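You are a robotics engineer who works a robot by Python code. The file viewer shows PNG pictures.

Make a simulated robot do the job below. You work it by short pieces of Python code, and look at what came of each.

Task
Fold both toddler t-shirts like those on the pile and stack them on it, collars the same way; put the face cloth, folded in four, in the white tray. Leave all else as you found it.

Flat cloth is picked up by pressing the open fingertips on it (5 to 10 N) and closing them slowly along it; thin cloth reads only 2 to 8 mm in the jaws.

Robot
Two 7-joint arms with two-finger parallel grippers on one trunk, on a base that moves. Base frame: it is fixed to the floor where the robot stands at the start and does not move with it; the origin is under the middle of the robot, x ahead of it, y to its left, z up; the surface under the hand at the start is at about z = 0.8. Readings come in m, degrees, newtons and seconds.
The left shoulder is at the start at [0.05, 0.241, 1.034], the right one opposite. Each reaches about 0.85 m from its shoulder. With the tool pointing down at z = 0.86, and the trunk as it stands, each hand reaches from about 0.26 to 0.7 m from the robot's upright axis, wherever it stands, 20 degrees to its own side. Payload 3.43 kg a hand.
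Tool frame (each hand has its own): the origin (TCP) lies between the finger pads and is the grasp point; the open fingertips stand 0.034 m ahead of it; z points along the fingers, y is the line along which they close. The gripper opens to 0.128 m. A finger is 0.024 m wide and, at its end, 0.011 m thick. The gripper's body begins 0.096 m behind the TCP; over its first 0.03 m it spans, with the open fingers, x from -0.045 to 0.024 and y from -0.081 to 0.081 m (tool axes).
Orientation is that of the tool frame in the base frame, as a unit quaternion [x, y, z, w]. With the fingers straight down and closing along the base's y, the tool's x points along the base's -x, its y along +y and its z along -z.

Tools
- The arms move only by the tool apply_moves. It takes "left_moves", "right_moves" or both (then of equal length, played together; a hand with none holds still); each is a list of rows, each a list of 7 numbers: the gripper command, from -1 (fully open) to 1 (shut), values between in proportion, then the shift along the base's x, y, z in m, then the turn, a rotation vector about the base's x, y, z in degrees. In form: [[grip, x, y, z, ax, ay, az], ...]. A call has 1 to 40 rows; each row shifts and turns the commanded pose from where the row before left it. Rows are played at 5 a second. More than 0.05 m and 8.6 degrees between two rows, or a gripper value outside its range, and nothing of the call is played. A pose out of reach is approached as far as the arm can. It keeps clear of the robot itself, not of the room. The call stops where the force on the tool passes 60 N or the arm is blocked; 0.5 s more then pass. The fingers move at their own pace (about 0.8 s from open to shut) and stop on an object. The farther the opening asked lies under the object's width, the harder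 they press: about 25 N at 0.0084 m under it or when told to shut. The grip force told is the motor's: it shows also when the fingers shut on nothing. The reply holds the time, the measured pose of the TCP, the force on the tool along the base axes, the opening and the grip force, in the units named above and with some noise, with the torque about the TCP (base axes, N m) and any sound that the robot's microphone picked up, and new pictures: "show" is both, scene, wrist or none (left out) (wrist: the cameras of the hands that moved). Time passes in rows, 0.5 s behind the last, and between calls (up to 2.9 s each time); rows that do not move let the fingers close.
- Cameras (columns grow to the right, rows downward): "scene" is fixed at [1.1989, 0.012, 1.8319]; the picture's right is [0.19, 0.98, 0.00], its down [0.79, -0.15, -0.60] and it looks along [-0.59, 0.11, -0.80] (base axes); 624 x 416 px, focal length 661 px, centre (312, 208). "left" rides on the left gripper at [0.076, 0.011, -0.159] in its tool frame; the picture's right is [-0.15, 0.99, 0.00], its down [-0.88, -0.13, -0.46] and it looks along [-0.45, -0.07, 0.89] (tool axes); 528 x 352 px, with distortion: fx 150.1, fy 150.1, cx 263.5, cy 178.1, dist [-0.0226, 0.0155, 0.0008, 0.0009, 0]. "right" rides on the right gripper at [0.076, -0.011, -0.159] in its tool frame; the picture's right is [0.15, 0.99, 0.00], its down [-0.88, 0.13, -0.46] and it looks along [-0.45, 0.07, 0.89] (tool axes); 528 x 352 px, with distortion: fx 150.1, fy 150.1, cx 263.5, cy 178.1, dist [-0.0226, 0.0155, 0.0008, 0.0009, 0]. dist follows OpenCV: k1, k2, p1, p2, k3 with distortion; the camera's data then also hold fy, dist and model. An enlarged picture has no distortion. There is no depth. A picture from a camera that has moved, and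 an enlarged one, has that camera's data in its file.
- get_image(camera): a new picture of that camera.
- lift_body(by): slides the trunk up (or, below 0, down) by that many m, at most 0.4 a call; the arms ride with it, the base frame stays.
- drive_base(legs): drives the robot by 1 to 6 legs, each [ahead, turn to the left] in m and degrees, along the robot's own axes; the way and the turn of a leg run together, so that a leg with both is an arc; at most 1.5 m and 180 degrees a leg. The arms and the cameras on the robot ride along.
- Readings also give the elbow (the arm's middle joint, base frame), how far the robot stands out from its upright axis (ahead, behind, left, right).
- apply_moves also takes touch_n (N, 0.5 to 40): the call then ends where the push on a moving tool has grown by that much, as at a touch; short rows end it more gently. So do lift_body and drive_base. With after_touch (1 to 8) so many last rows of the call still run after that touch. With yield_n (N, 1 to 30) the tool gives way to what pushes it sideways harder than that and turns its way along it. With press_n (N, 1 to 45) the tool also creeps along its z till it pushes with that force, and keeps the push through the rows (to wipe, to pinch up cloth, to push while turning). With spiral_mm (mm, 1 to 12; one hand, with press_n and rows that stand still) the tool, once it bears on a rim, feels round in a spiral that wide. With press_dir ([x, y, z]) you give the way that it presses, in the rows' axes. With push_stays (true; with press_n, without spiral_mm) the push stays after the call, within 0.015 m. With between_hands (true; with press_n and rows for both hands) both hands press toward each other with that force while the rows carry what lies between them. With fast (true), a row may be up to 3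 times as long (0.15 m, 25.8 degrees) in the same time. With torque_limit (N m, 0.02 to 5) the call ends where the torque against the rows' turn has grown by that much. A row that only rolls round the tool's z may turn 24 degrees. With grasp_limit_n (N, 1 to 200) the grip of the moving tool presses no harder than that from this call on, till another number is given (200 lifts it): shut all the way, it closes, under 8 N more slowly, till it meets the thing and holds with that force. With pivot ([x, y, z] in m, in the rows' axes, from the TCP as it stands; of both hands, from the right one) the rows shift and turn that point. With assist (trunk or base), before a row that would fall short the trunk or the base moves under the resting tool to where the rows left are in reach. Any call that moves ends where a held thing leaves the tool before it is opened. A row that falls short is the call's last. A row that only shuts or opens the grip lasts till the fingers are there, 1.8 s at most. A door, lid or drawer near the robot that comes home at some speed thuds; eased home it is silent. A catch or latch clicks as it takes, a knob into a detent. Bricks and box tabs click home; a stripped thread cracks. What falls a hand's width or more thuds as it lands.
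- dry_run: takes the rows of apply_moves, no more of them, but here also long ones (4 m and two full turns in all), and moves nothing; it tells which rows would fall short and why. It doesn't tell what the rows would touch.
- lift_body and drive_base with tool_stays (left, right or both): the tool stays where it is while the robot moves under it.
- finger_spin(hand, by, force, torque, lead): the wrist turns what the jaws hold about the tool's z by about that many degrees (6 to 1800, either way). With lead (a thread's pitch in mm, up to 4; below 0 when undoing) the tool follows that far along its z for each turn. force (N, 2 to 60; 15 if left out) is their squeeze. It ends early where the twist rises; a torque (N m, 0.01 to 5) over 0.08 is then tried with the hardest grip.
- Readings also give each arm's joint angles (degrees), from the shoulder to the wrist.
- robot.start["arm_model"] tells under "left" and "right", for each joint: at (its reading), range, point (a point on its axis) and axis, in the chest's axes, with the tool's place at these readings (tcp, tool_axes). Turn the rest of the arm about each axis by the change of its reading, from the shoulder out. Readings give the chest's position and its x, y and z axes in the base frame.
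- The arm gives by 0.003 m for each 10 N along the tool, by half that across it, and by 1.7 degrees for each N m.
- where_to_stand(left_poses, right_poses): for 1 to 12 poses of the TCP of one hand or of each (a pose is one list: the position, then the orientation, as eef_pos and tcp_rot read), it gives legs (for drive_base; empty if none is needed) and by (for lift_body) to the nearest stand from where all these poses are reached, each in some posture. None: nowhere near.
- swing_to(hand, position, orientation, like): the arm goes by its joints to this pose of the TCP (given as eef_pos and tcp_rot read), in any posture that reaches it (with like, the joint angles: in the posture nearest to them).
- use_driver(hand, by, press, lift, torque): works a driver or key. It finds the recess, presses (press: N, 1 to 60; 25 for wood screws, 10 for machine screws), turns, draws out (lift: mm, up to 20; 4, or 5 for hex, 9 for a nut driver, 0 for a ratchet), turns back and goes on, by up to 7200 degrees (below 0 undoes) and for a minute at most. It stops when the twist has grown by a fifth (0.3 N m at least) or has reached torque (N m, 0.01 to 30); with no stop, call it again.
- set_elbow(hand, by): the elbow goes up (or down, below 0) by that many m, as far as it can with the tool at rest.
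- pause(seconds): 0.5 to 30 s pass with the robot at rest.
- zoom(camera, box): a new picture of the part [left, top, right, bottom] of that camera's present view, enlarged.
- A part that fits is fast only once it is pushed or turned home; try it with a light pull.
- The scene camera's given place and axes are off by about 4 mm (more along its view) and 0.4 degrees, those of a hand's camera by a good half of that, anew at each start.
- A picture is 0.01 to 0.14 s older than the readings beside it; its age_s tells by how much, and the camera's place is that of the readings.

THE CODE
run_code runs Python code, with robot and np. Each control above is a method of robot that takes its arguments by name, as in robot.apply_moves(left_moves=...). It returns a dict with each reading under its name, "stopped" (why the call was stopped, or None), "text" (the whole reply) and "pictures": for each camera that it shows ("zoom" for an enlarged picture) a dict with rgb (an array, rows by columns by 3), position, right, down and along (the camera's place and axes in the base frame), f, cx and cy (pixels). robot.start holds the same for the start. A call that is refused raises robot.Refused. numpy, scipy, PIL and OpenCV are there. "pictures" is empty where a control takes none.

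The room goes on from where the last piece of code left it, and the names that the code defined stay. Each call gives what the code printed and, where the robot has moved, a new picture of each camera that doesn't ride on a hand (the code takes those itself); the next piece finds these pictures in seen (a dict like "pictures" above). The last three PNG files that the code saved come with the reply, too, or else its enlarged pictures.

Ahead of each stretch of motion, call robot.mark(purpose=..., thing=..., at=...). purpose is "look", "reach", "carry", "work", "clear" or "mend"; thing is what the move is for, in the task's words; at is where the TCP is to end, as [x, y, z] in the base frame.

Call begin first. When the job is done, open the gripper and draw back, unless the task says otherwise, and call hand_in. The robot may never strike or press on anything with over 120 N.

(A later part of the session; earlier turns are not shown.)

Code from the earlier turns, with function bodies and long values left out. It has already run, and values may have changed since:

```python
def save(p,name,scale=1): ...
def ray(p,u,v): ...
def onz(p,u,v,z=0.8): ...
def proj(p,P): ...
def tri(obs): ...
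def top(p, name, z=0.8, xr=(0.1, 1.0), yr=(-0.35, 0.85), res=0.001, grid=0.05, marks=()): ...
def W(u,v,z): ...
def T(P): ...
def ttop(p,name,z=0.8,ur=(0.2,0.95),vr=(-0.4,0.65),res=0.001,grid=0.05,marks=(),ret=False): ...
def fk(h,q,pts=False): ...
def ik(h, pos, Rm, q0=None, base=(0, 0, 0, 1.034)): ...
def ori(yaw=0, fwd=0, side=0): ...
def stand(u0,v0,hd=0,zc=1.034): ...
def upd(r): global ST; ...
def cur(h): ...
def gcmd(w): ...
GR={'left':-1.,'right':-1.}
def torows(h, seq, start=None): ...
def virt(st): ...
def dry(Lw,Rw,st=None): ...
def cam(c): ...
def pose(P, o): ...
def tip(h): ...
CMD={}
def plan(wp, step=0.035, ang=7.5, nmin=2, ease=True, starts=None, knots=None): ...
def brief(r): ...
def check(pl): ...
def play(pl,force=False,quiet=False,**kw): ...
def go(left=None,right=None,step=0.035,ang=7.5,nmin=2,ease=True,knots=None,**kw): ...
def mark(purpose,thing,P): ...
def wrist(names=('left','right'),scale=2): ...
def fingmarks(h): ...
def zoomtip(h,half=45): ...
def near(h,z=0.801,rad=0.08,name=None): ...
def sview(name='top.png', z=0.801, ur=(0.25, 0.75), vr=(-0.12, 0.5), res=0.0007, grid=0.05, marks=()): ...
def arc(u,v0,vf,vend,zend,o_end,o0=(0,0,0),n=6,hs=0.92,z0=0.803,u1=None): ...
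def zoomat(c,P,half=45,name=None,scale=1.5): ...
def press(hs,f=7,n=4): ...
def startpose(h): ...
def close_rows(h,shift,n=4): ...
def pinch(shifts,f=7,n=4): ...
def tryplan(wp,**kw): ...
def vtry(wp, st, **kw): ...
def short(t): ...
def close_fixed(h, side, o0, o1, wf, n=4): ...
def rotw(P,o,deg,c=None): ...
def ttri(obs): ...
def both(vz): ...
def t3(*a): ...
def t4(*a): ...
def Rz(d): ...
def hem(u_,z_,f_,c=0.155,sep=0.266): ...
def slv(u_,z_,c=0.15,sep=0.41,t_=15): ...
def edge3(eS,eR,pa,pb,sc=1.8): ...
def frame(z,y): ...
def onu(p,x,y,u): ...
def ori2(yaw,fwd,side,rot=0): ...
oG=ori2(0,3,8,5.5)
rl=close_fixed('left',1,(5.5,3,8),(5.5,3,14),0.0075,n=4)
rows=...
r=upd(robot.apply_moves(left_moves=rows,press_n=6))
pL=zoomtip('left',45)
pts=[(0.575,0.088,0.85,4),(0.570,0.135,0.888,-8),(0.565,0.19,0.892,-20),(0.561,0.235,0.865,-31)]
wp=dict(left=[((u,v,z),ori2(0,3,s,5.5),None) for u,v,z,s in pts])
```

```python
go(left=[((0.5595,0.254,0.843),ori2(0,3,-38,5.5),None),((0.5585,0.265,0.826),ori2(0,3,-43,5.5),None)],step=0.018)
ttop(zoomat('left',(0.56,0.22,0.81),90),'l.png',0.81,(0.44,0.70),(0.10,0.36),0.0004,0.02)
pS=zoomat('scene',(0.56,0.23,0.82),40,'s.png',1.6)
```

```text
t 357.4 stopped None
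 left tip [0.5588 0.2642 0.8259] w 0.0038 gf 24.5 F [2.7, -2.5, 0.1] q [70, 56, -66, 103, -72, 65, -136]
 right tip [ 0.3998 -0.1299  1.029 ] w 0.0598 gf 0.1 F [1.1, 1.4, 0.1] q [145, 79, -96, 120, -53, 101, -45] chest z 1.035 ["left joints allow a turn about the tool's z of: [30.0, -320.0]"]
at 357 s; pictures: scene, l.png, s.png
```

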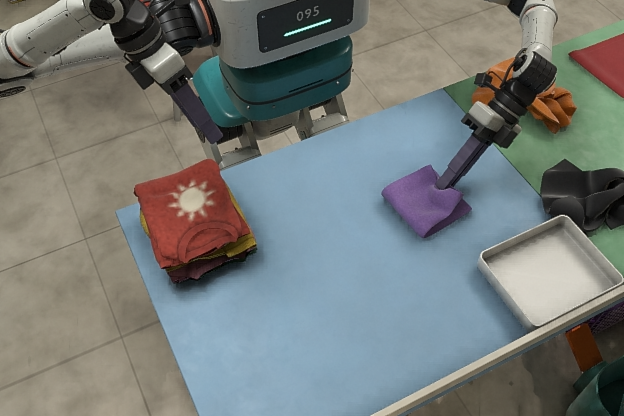

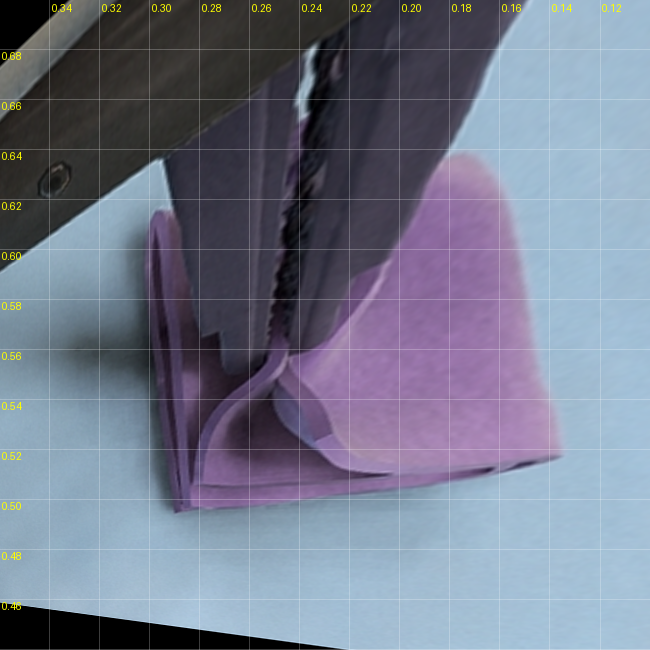

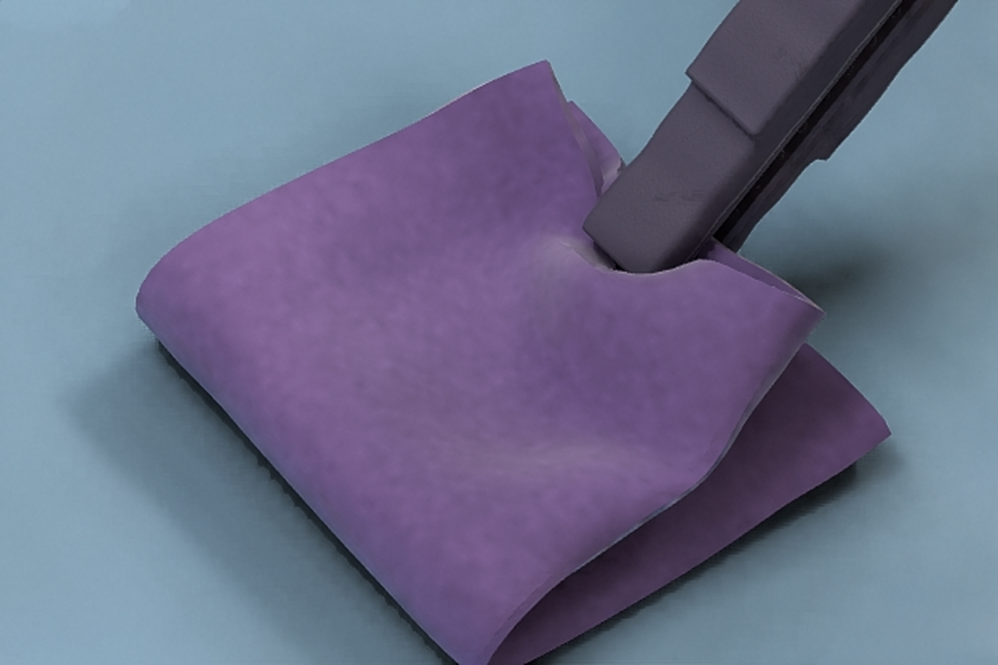

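```python
mark('clear','face cloth',(0.553,0.315,0.85))
go(left=[((0.558,0.268,0.829),ori2(0,3,-43,5.5),0.016)],nmin=3,quiet=True)
go(left=[((0.555,0.295,0.836),ori2(0,3,-41,5.5),None),((0.553,0.312,0.858),ori2(0,3,-32,5.5),None)],step=0.018)
ttop(zoomat('left',(0.56,0.22,0.81),90),'l.png',0.815,(0.44,0.70),(0.10,0.36),0.0004,0.02)
sview('top.png',0.812,(0.44,0.70),(0.10,0.36),0.0004,0.02)
pS=zoomat('scene',(0.56,0.23,0.82),40,'s.png',1.6)
```

```text
t 359.8 stopped None
 left tip [0.5529 0.3116 0.8574] w 0.0163 gf 0.0 F [2.3, -1.2, -0.6] q [78, 57, -66, 102, -74, 79, -132]
 right tip [ 0.3999 -0.1298  1.029 ] w 0.0598 gf 0.0 F [1.0, 1.5, 0.1] q [145, 79, -96, 120, -53, 101, -45] chest z 1.0349 ["left joints allow a turn about the tool's z of: [40.0, -310.0]"]
at 360 s; pictures: scene, l.png, top.png, s.png
```

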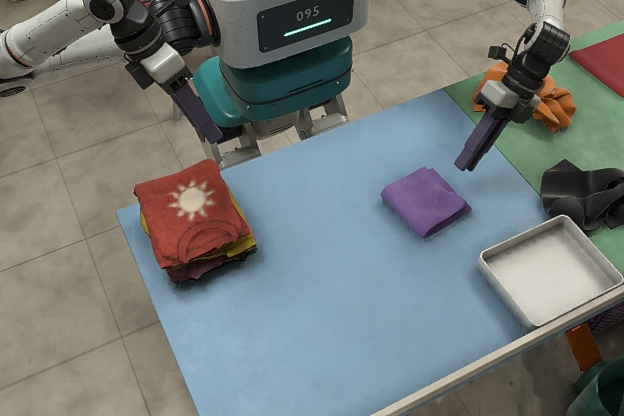

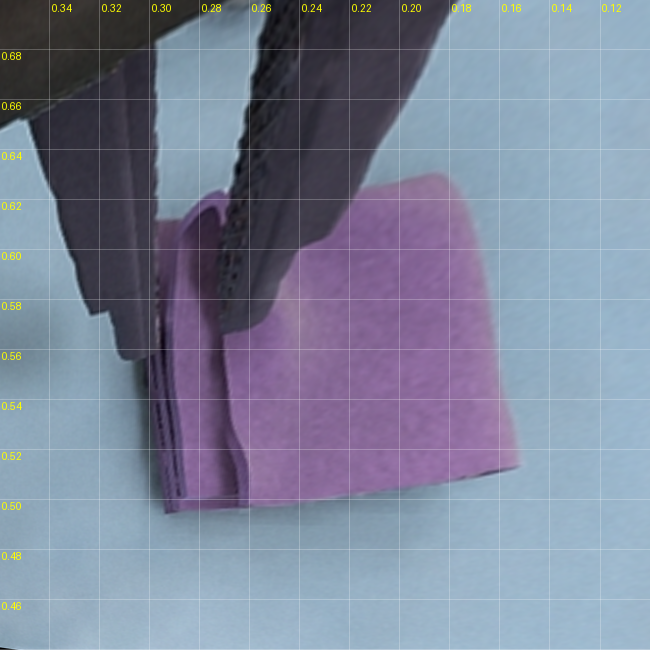

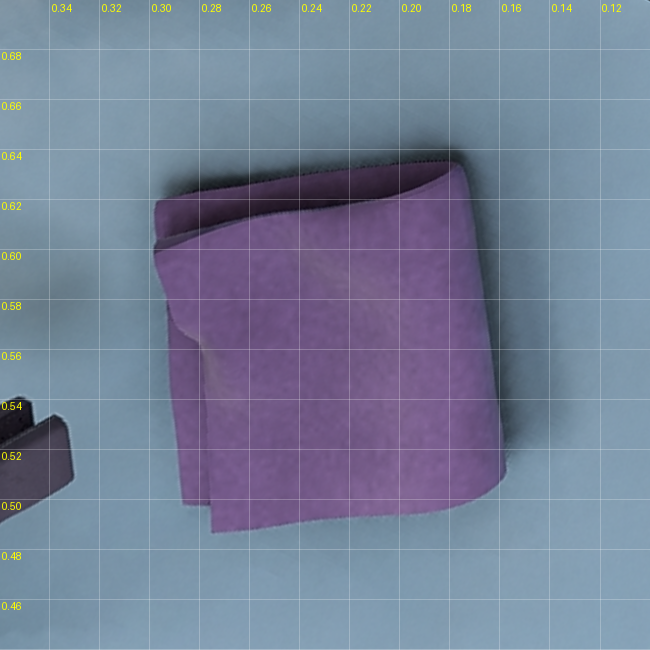

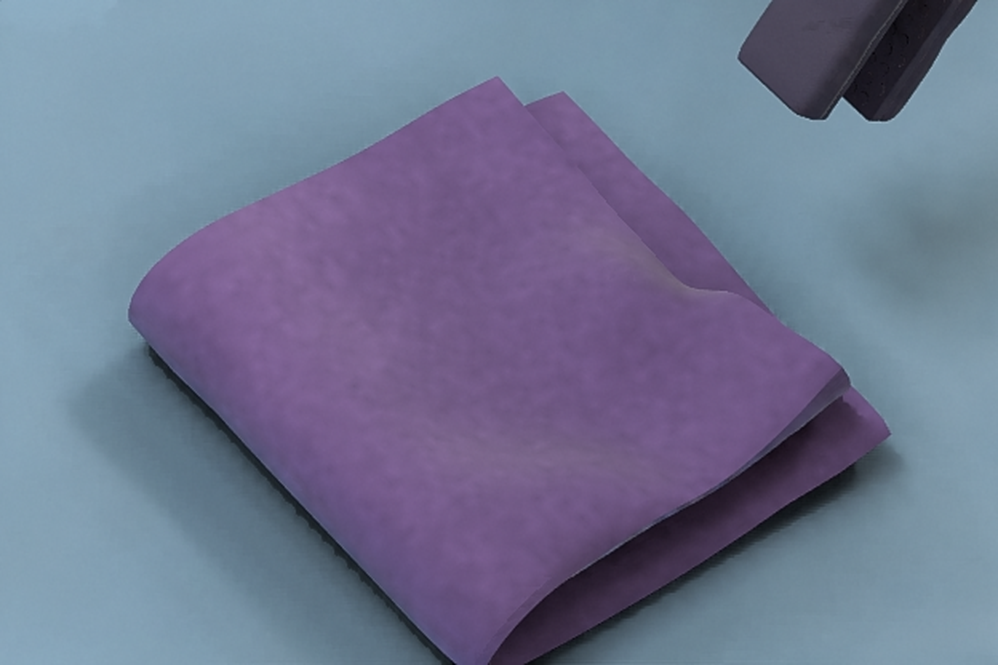

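```python
pL=zoomat('left',(0.56,0.26,0.82),45,'l.png',1.8)
pR=zoomat('right',(0.56,0.23,0.82),28,'r.png',1.6)
pT=sview('top.png',0.845,(0.58,0.92),(0.18,0.56),0.0005,0.02)
print('top near corner',t4((pS,497,78,1.6),(pL,0,0,1.8)) if False else '')
```

```text
top near corner
at 360 s; pictures: l.png, r.png, top.png
```

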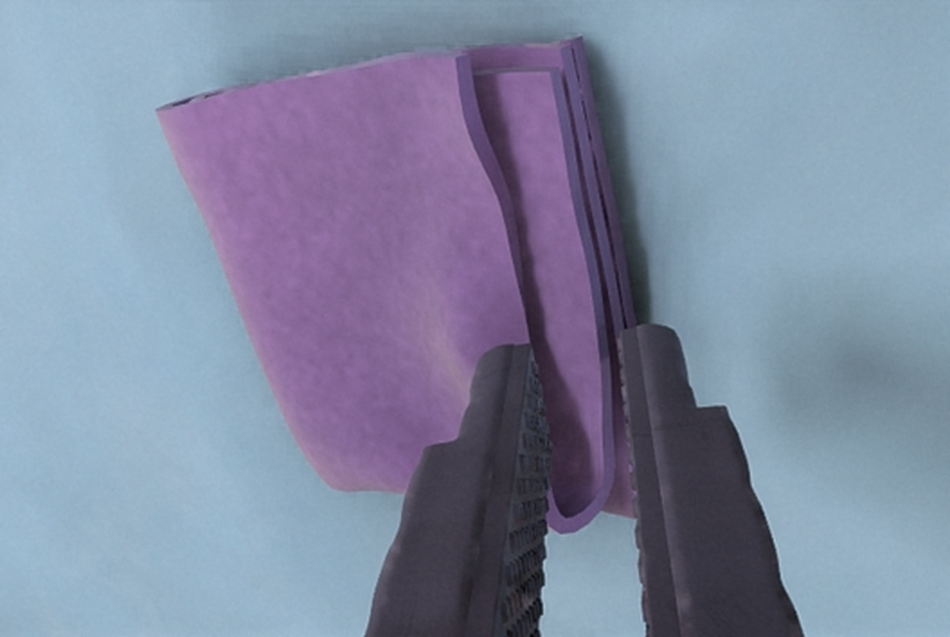

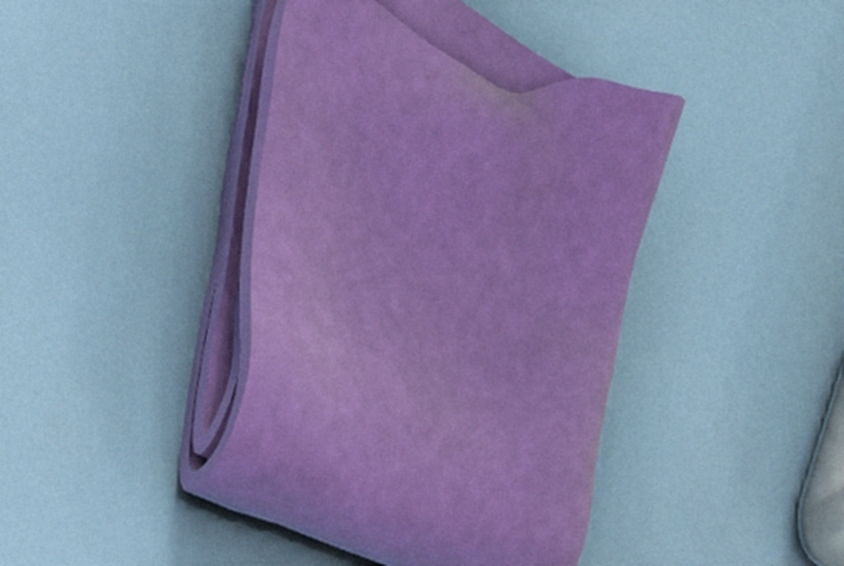

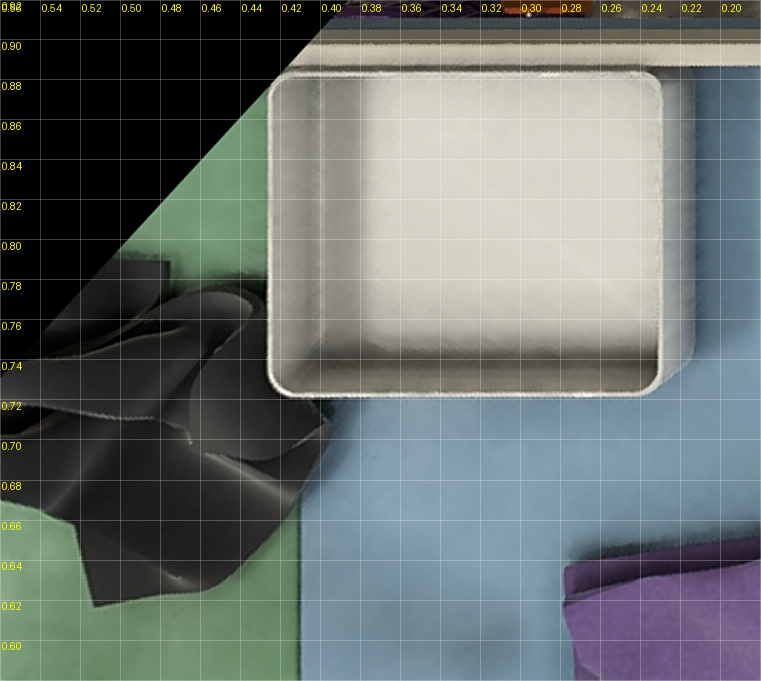

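```python
F=30
oP=lambda s,rot=6.5: Rz(rot)@ori(0,F,s)
w0=[((0.562,0.255,0.88),Rz(6)@ori(0,15,-12),0.035),((0.577,0.187,0.872),Rz(6.5)@ori(0,28,11),0.047),((0.578,0.181,0.85),oP(13),0.047)]
w1=[((0.578,0.181,0.812),oP(13),None),((0.577,0.195,0.815),oP(22),None),((0.59,0.21,0.94),oP(30),None),((0.79,0.325,0.94),oP(30,0),None),((0.808,0.33,0.89),oP(30,0),None),((0.808,0.305,0.825),oP(32,0),None),((0.79,0.28,0.88),oP(25,0),None)]
print(short(tryplan(dict(left=w0+w1))))
```

```text
every row is in reach n=29
at 360 s; pictures: scene
```

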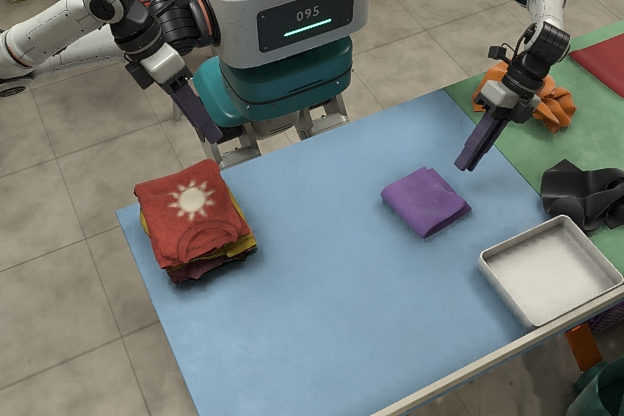

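```python
mark('reach','folded face cloth, closed fold',(0.578,0.181,0.812))
go(left=w0,step=0.03)
near('left',0.815,0.08)
pS=zoomat('scene',(0.57,0.21,0.82),40,'s.png',1.6)
```

```text
t 362.1 stopped None
 left tip [0.5775 0.1802 0.8491] w 0.0483 gf 0.0 F [0.1, -0.2, 1.0] q [104, 8, -97, 99, -106, 98, -89]
 right tip [ 0.3998 -0.1299  1.029 ] w 0.0598 gf 0.0 F [0.4, 1.3, -0.8] q [145, 79, -96, 120, -53, 101, -45] chest z 1.0345 ["left joints allow a turn about the tool's z of: [80.0, -270.0]"]
at 362 s; pictures: scene, left_near.png, s.png
```

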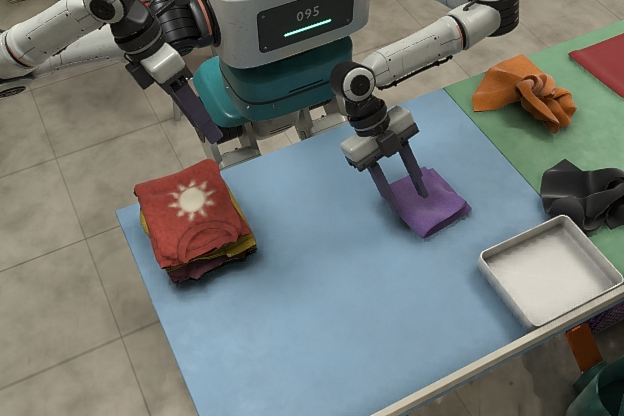

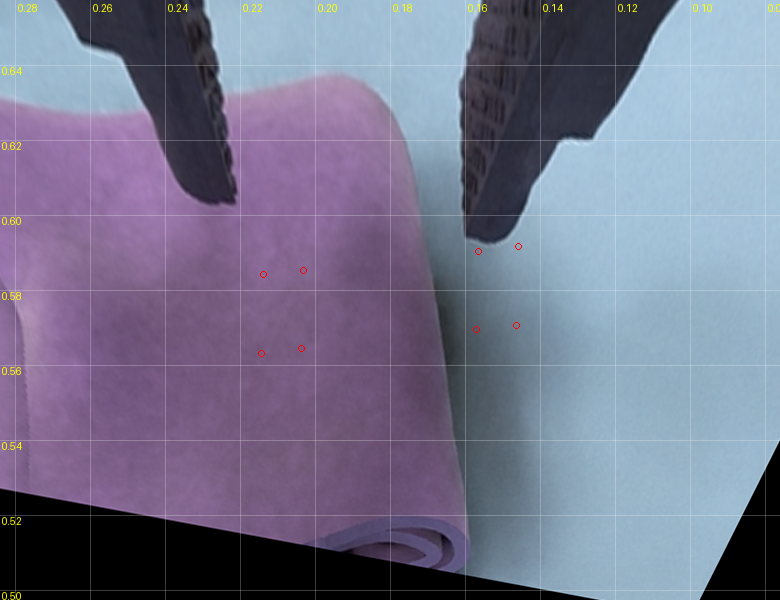

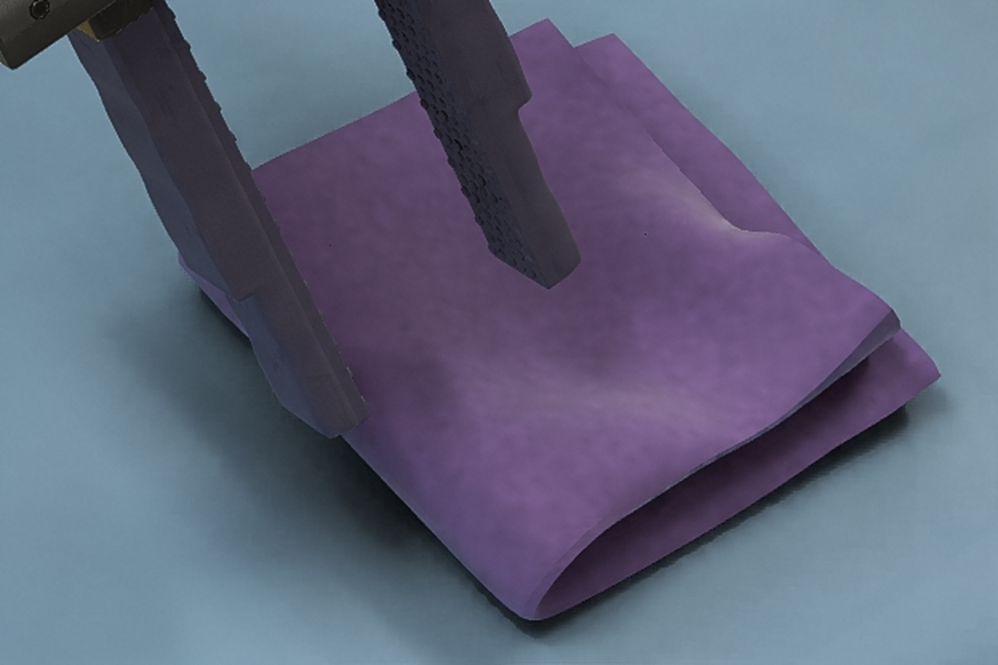

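```python
go(left=[((0.579,0.182,0.817),oP(13),None)],quiet=True,step=0.015)
press(['left'],6,4)
rl=close_fixed('left',1,(0,F,13),(0,F,21),0.014,n=4)
print(robot.dry_run(left_moves=rl)['text'])
r=upd(robot.apply_moves(left_moves=rl,press_n=6)); GR['left']=1.; CMD.pop('left',None); brief(r)
pL=zoomtip('left',50); save(pL,'l.png',1.5)
pS=zoomat('scene',(0.57,0.21,0.82),40,'s.png',1.6)
```

```text
t 364.0 stopped None
 left tip [0.5794 0.1818 0.8151] w 0.0483 gf 0.1 F [0.6, -2.4, 1.9] q [101, 8, -100, 99, -109, 96, -87]
 right tip [ 0.3997 -0.1298  1.029 ] w 0.0598 gf 0.1 F [0.4, 1.3, -0.9] q [145, 79, -96, 120, -53, 101, -45] chest z 1.0346 ["left joints allow a turn about the tool's z of: [80.0, -270.0]"]
every row is in reach
t 365.7 stopped None
 left tip [0.579  0.1993 0.8162] w 0.0118 gf 25.5 F [0.6, -0.9, 4.4] q [102, 5, -103, 97, -108, 100, -89]
 right tip [ 0.3997 -0.13    1.029 ] w 0.0598 gf 0.1 F [0.0, 1.6, -0.9] q [145, 79, -96, 120, -53, 101, -45] chest z 1.0345 ["left joints allow a turn about the tool's z of: [80.0, -270.0]"]
at 366 s; pictures: scene, l.png, s.png
```

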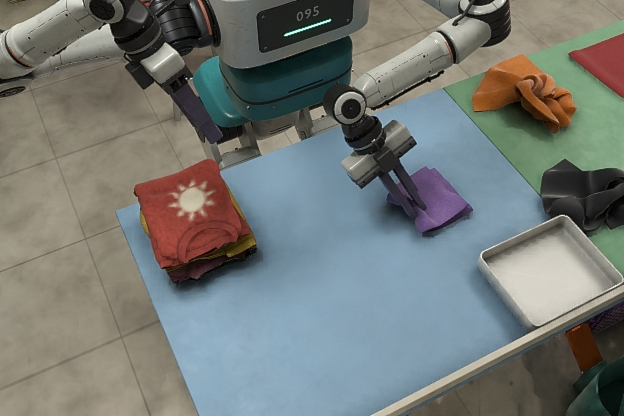

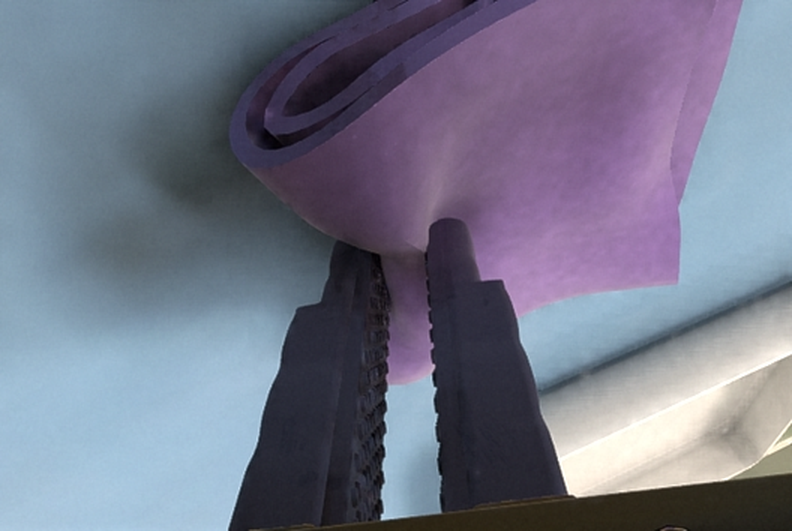

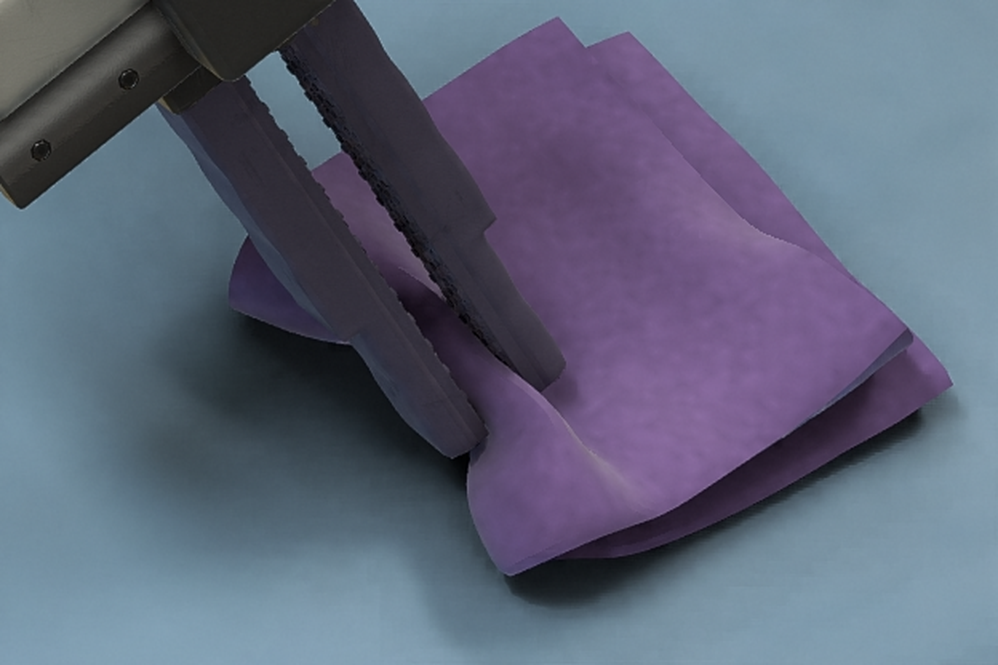

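```python
w=[((0.585,0.207,0.88),oP(27),None),((0.62,0.225,0.95),oP(32,5),None),((0.72,0.28,0.96),oP(33,2),None),((0.803,0.315,0.945),oP(32,0),None)]
print(short(tryplan(dict(left=w))))
mark('carry','folded face cloth to the white tray',(0.808,0.305,0.825))
go(left=w,step=0.026)
pL=zoomtip('left',60); save(pL,'l.png',1.6)
pS=zoomat('scene',(0.80,0.32,0.87),50,'s.png',1.8)
pR=zoomat('right',(0.80,0.32,0.87),28,'r.png',1.6)
```

```text
every row is in reach n=12
t 369.4 stopped None
 left tip [0.8034 0.3155 0.9432] w 0.0115 gf 24.8 F [0.6, -0.1, 0.1] q [110, -2, -116, 39, -99, 82, -149]
 right tip [ 0.3999 -0.1299  1.029 ] w 0.0598 gf 0.0 F [-1.2, 1.0, -0.2] q [145, 79, -96, 120, -53, 101, -45] chest z 1.0346 ["left joints allow a turn about the tool's z of: [20.0, -320.0]"]
at 371 s; pictures: scene, l.png, s.png, r.png
```

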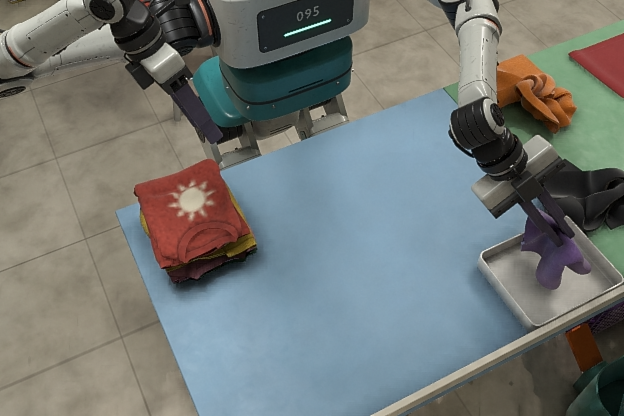

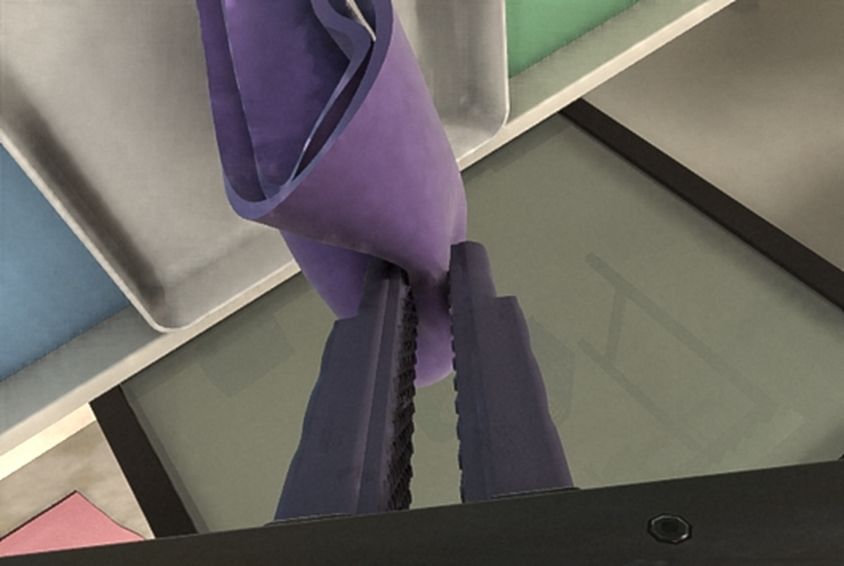

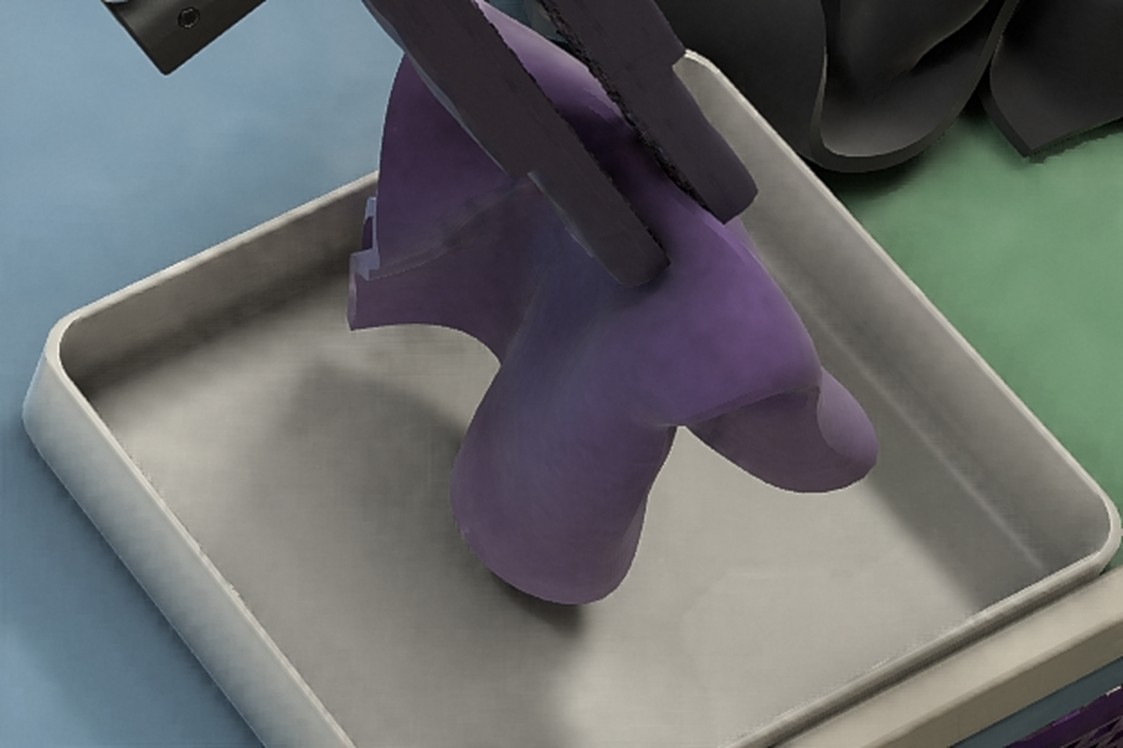

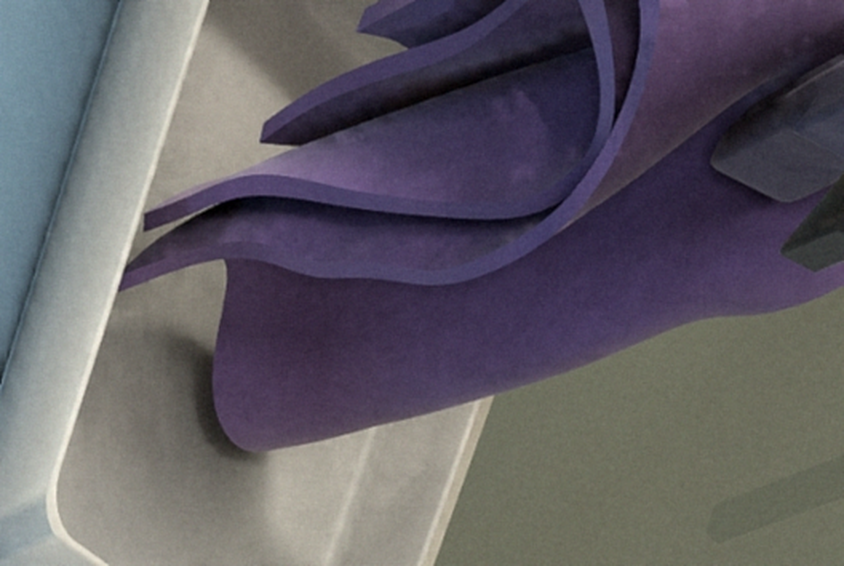

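```python
print('near corner outer',t4((pS,353,328,1.8),(pR,118,287,1.6)))
print('far bulge',t4((pS,520,590,1.8),(pR,250,452,1.6)))
pL=cam('left'); save(pL,'l.png',2)
pR=zoomat('right',(0.79,0.32,0.88),45,'r.png',1.8)
pS=zoomat('scene',(0.80,0.32,0.87),45,'s.png',1.8)
```

```text
near corner outer (array([0.7418, 0.3229, 0.8128]), [(4.3, -5.5), (-4.2, 8.4)])
far bulge (array([0.8188, 0.312 , 0.8113]), [(2.8, -3.2), (-2.5, 4.4)])
at 371 s; pictures: l.png, r.png, s.png
```

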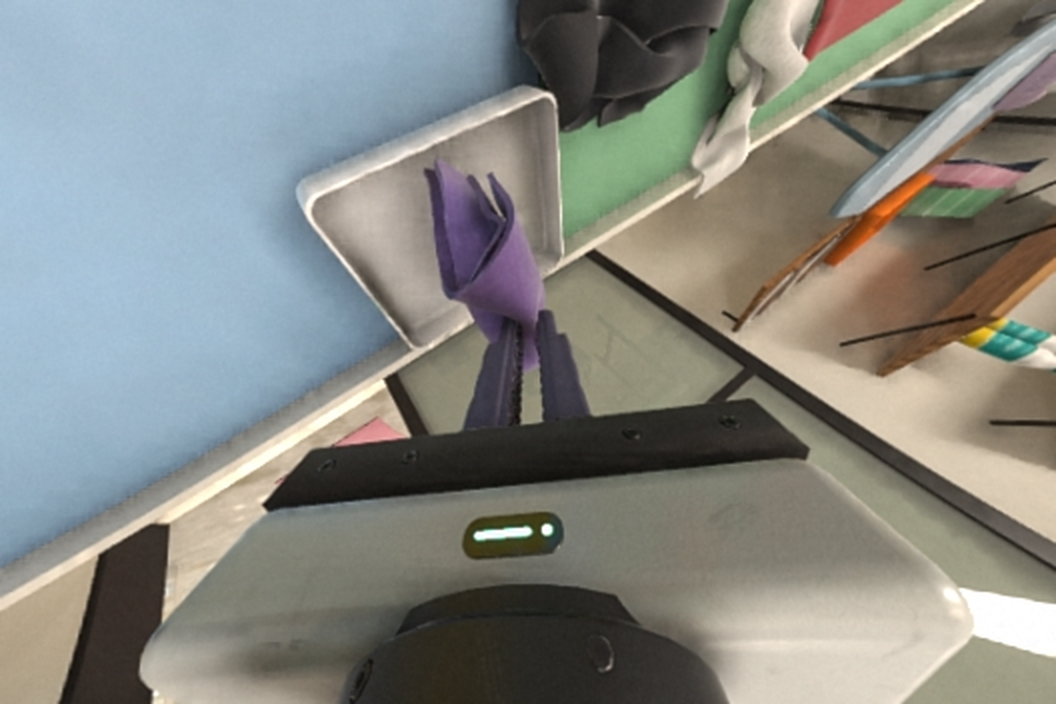

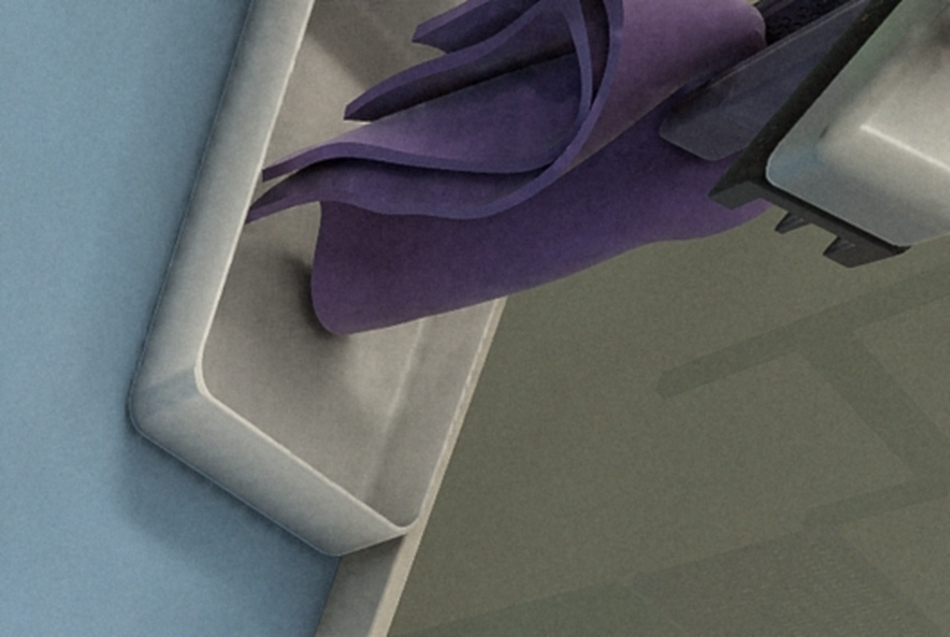

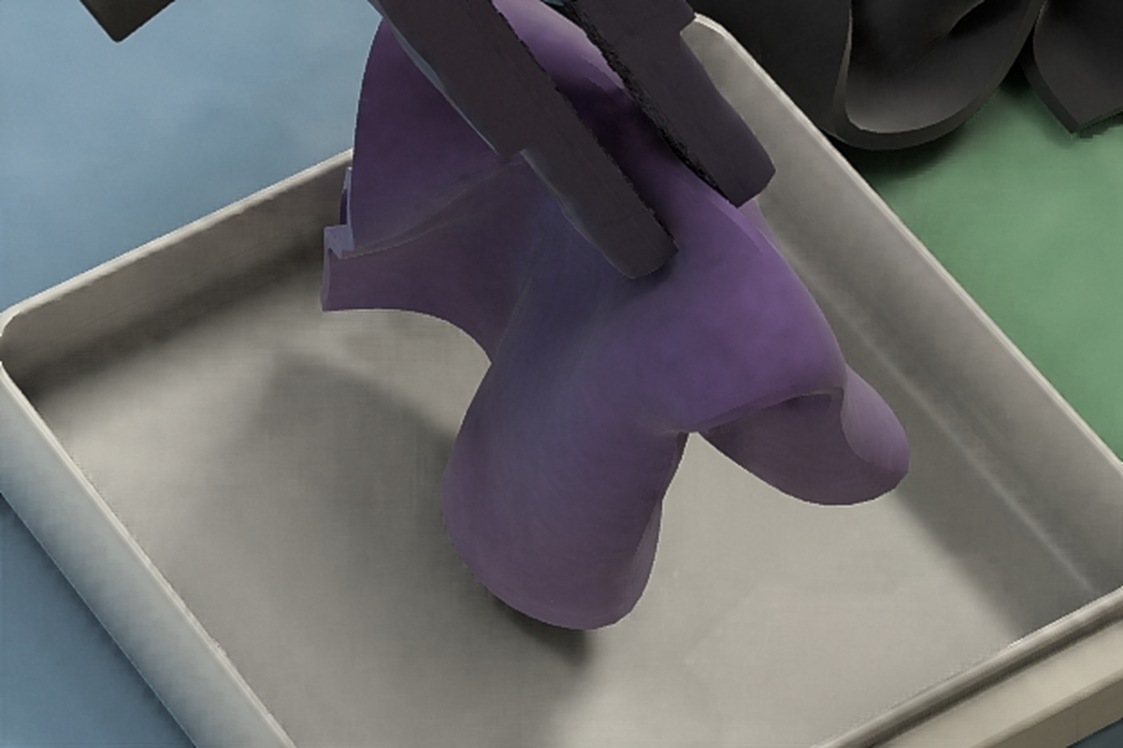

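```python
w=[((0.806,0.36,0.947),oP(32,1),None),((0.807,0.392,0.943),oP(32,2),None),((0.807,0.39,0.93),oP(32,2),None),((0.807,0.36,0.921),oP(32,1),None),((0.807,0.33,0.903),oP(32,0),None)]
print(short(tryplan(dict(left=w+[((0.807,0.295,0.865),oP(32,0),None),((0.807,0.30,0.824),oP(32,0),None)]))))
go(left=w,step=0.016)
pL=zoomat('left',(0.79,0.33,0.84),60,'l.png',1.8)
pR=zoomat('right',(0.79,0.33,0.86),35,'r.png',1.6)
pS=zoomat('scene',(0.80,0.32,0.85),45,'s.png',1.8)
```

```text
every row is in reach n=9
t 374.0 stopped None
 left tip [0.8078 0.3306 0.9019] w 0.0115 gf 25.1 F [0.2, -0.8, 0.8] q [107, 1, -117, 44, -101, 79, -146]
 right tip [ 0.3999 -0.1299  1.029 ] w 0.0598 gf 0.1 F [-1.2, 0.8, 0.0] q [145, 79, -96, 120, -53, 101, -45] chest z 1.0346 ["left joints allow a turn about the tool's z of: [20.0, -320.0]"]
at 374 s; pictures: scene, l.png, r.png, s.png
```

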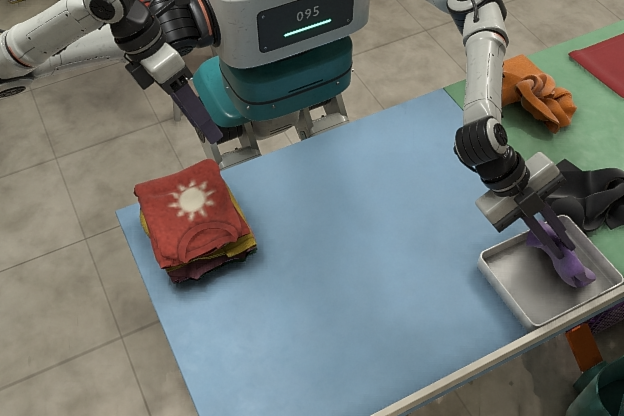

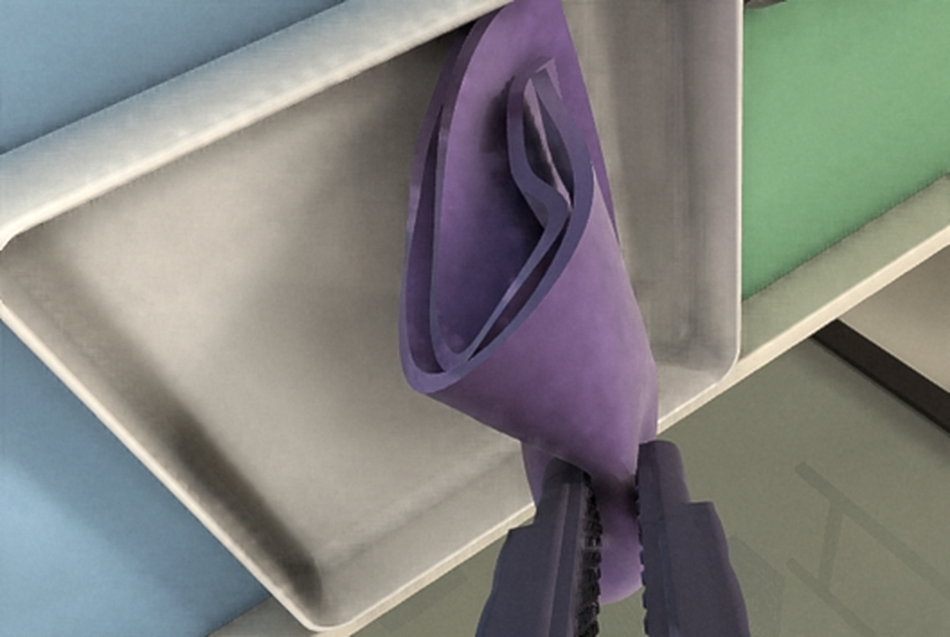

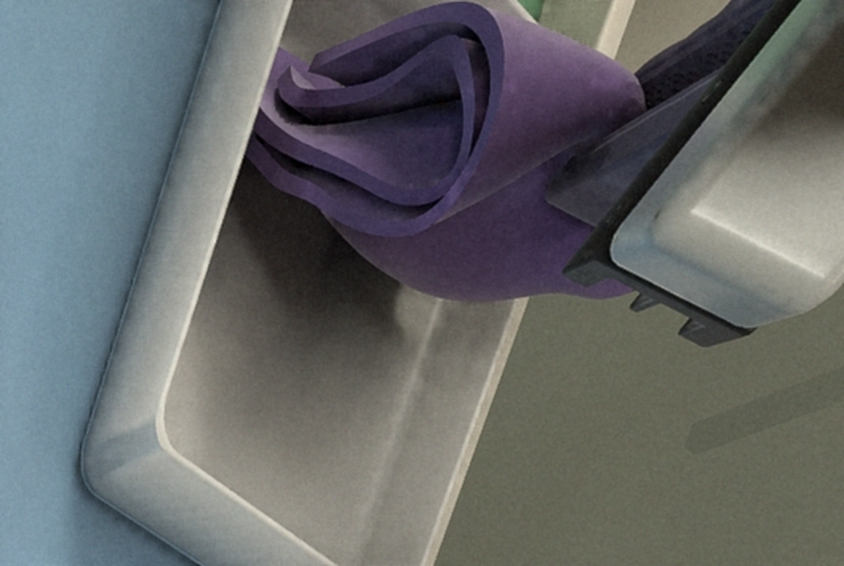

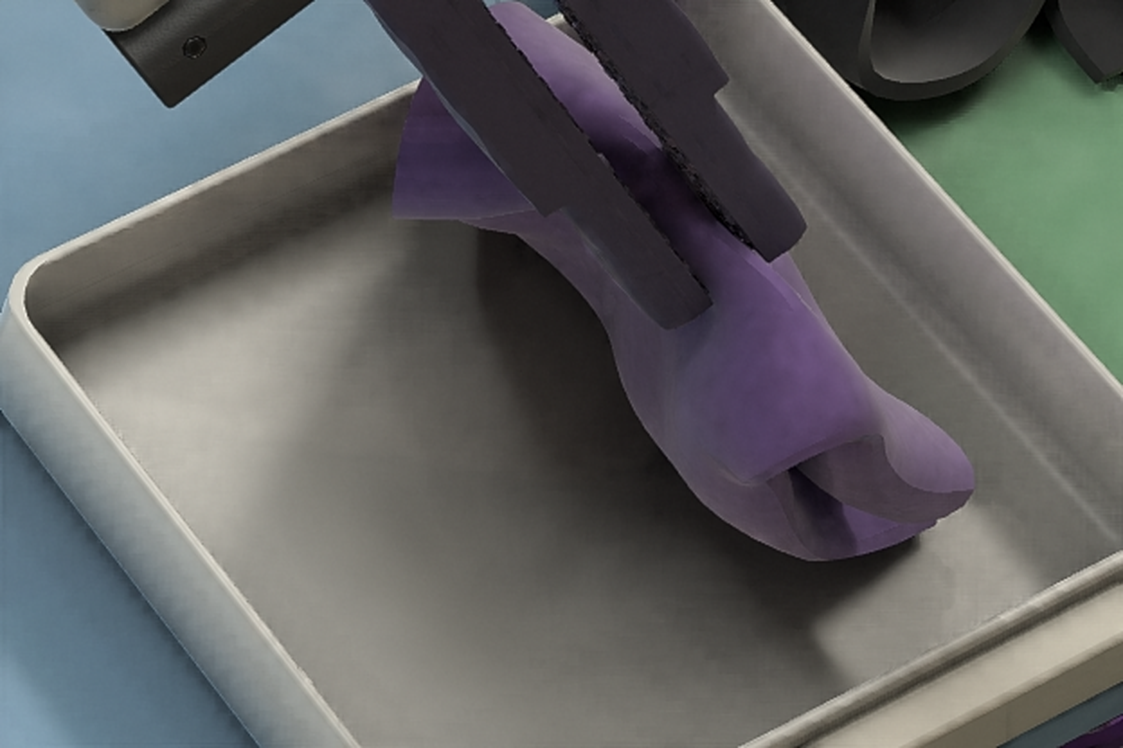

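```python
w=[((0.808,0.302,0.878),oP(33,0),None),((0.809,0.288,0.85),oP(34,0),None)]
print(short(tryplan(dict(left=w))))
go(left=w,step=0.016)
pL=zoomat('left',(0.79,0.32,0.83),60,'l.png',1.8)
pR=zoomat('right',(0.79,0.32,0.84),35,'r.png',1.6)
pS=zoomat('scene',(0.80,0.32,0.83),45,'s.png',1.8)
```

```text
every row is in reach n=3
t 375.3 stopped None
 left tip [0.8095 0.2886 0.8486] w 0.0115 gf 24.4 F [0.1, -0.9, 1.2] q [99, -9, -119, 33, -103, 78, -144]
 right tip [ 0.3999 -0.1298  1.029 ] w 0.0598 gf 0.3 F [-1.2, 0.9, 0.0] q [145, 79, -96, 120, -53, 101, -45] chest z 1.0346 ["left joints allow a turn about the tool's z of: [20.0, -320.0]"]
at 376 s; pictures: scene, l.png, r.png, s.png
```

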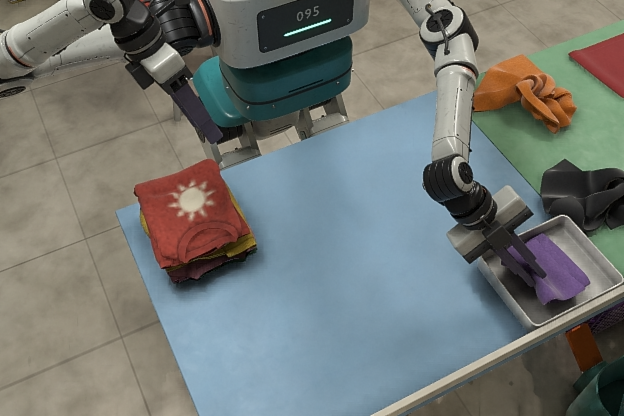

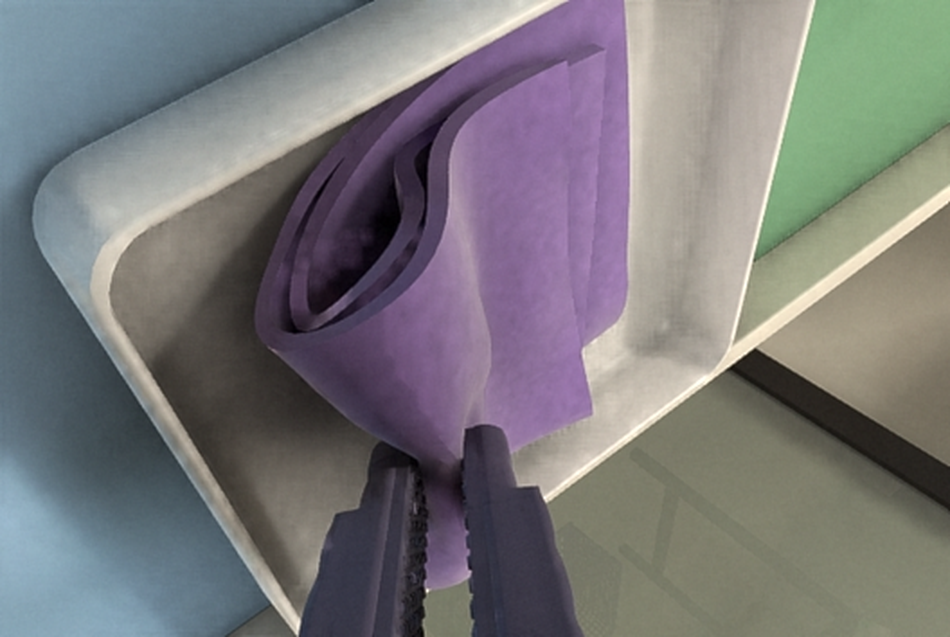

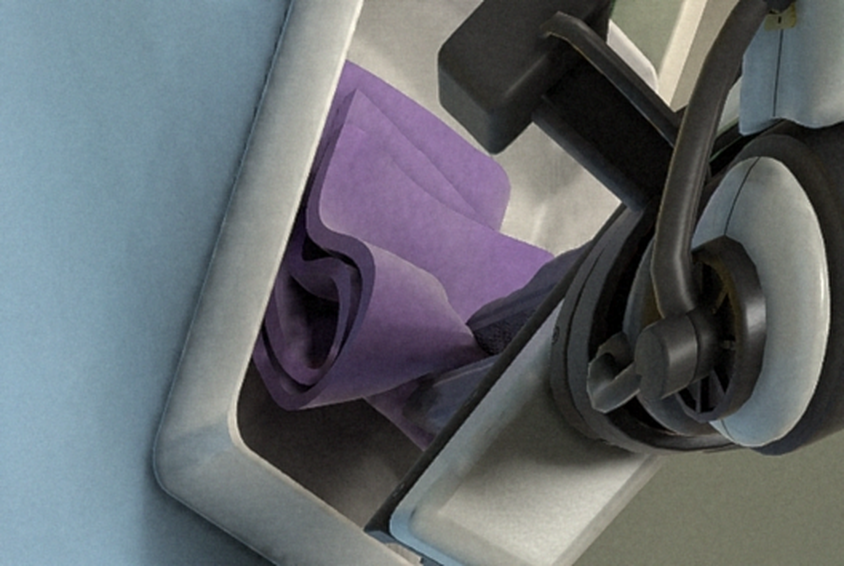

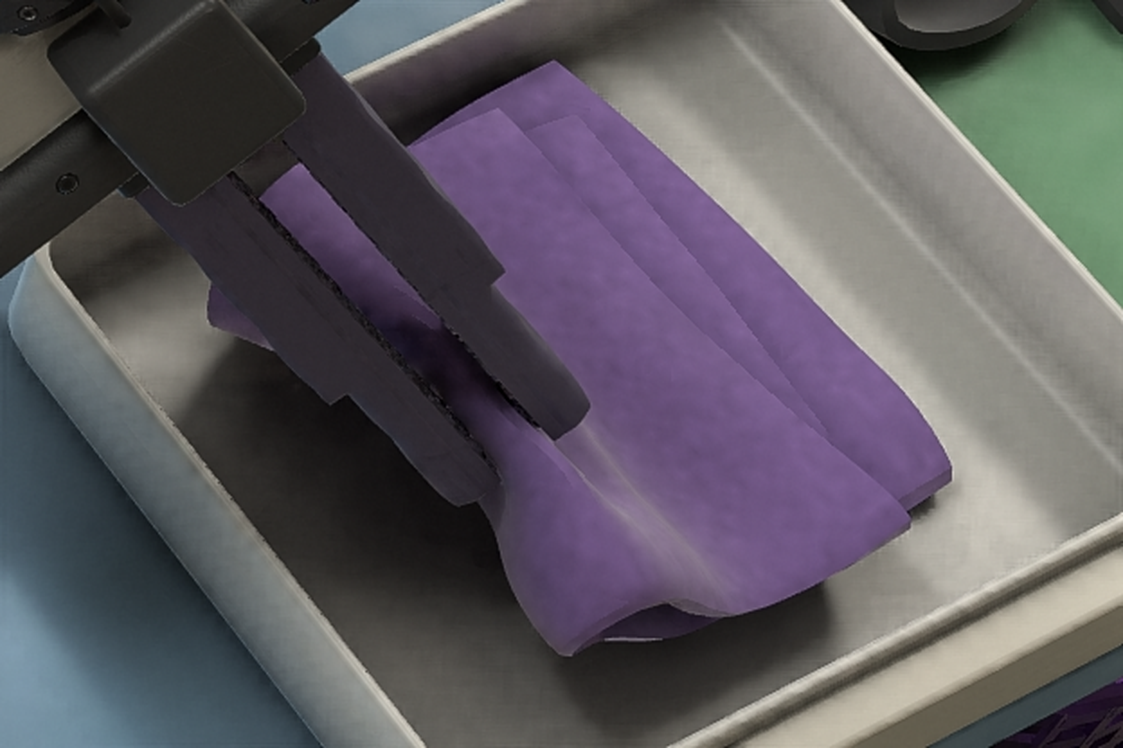

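```python
w=[((0.809,0.291,0.834),oP(30,0),None),((0.809,0.291,0.822),oP(26,0),None)]
print(short(tryplan(dict(left=w))))
go(left=w,step=0.012)
pL=zoomat('left',(0.79,0.32,0.82),60,'l.png',1.8)
pS=zoomat('scene',(0.80,0.32,0.82),45,'s.png',1.8)
sview('top.png',0.812,(0.70,0.90),(0.20,0.46),0.0004,0.02)
```

```text
every row is in reach n=2
t 377.1 stopped None
 left tip [0.8094 0.2909 0.8223] w 0.0115 gf 24.5 F [1.1, -0.9, 2.3] q [99, -2, -117, 41, -102, 73, -140]
 right tip [ 0.3997 -0.1298  1.0291] w 0.0598 gf 0.0 F [-1.1, 0.9, 0.0] q [145, 79, -96, 120, -53, 101, -45] chest z 1.0347 ["left joints allow a turn about the tool's z of: [30.0, -320.0]"]
at 377 s; pictures: scene, l.png, s.png, top.png
```

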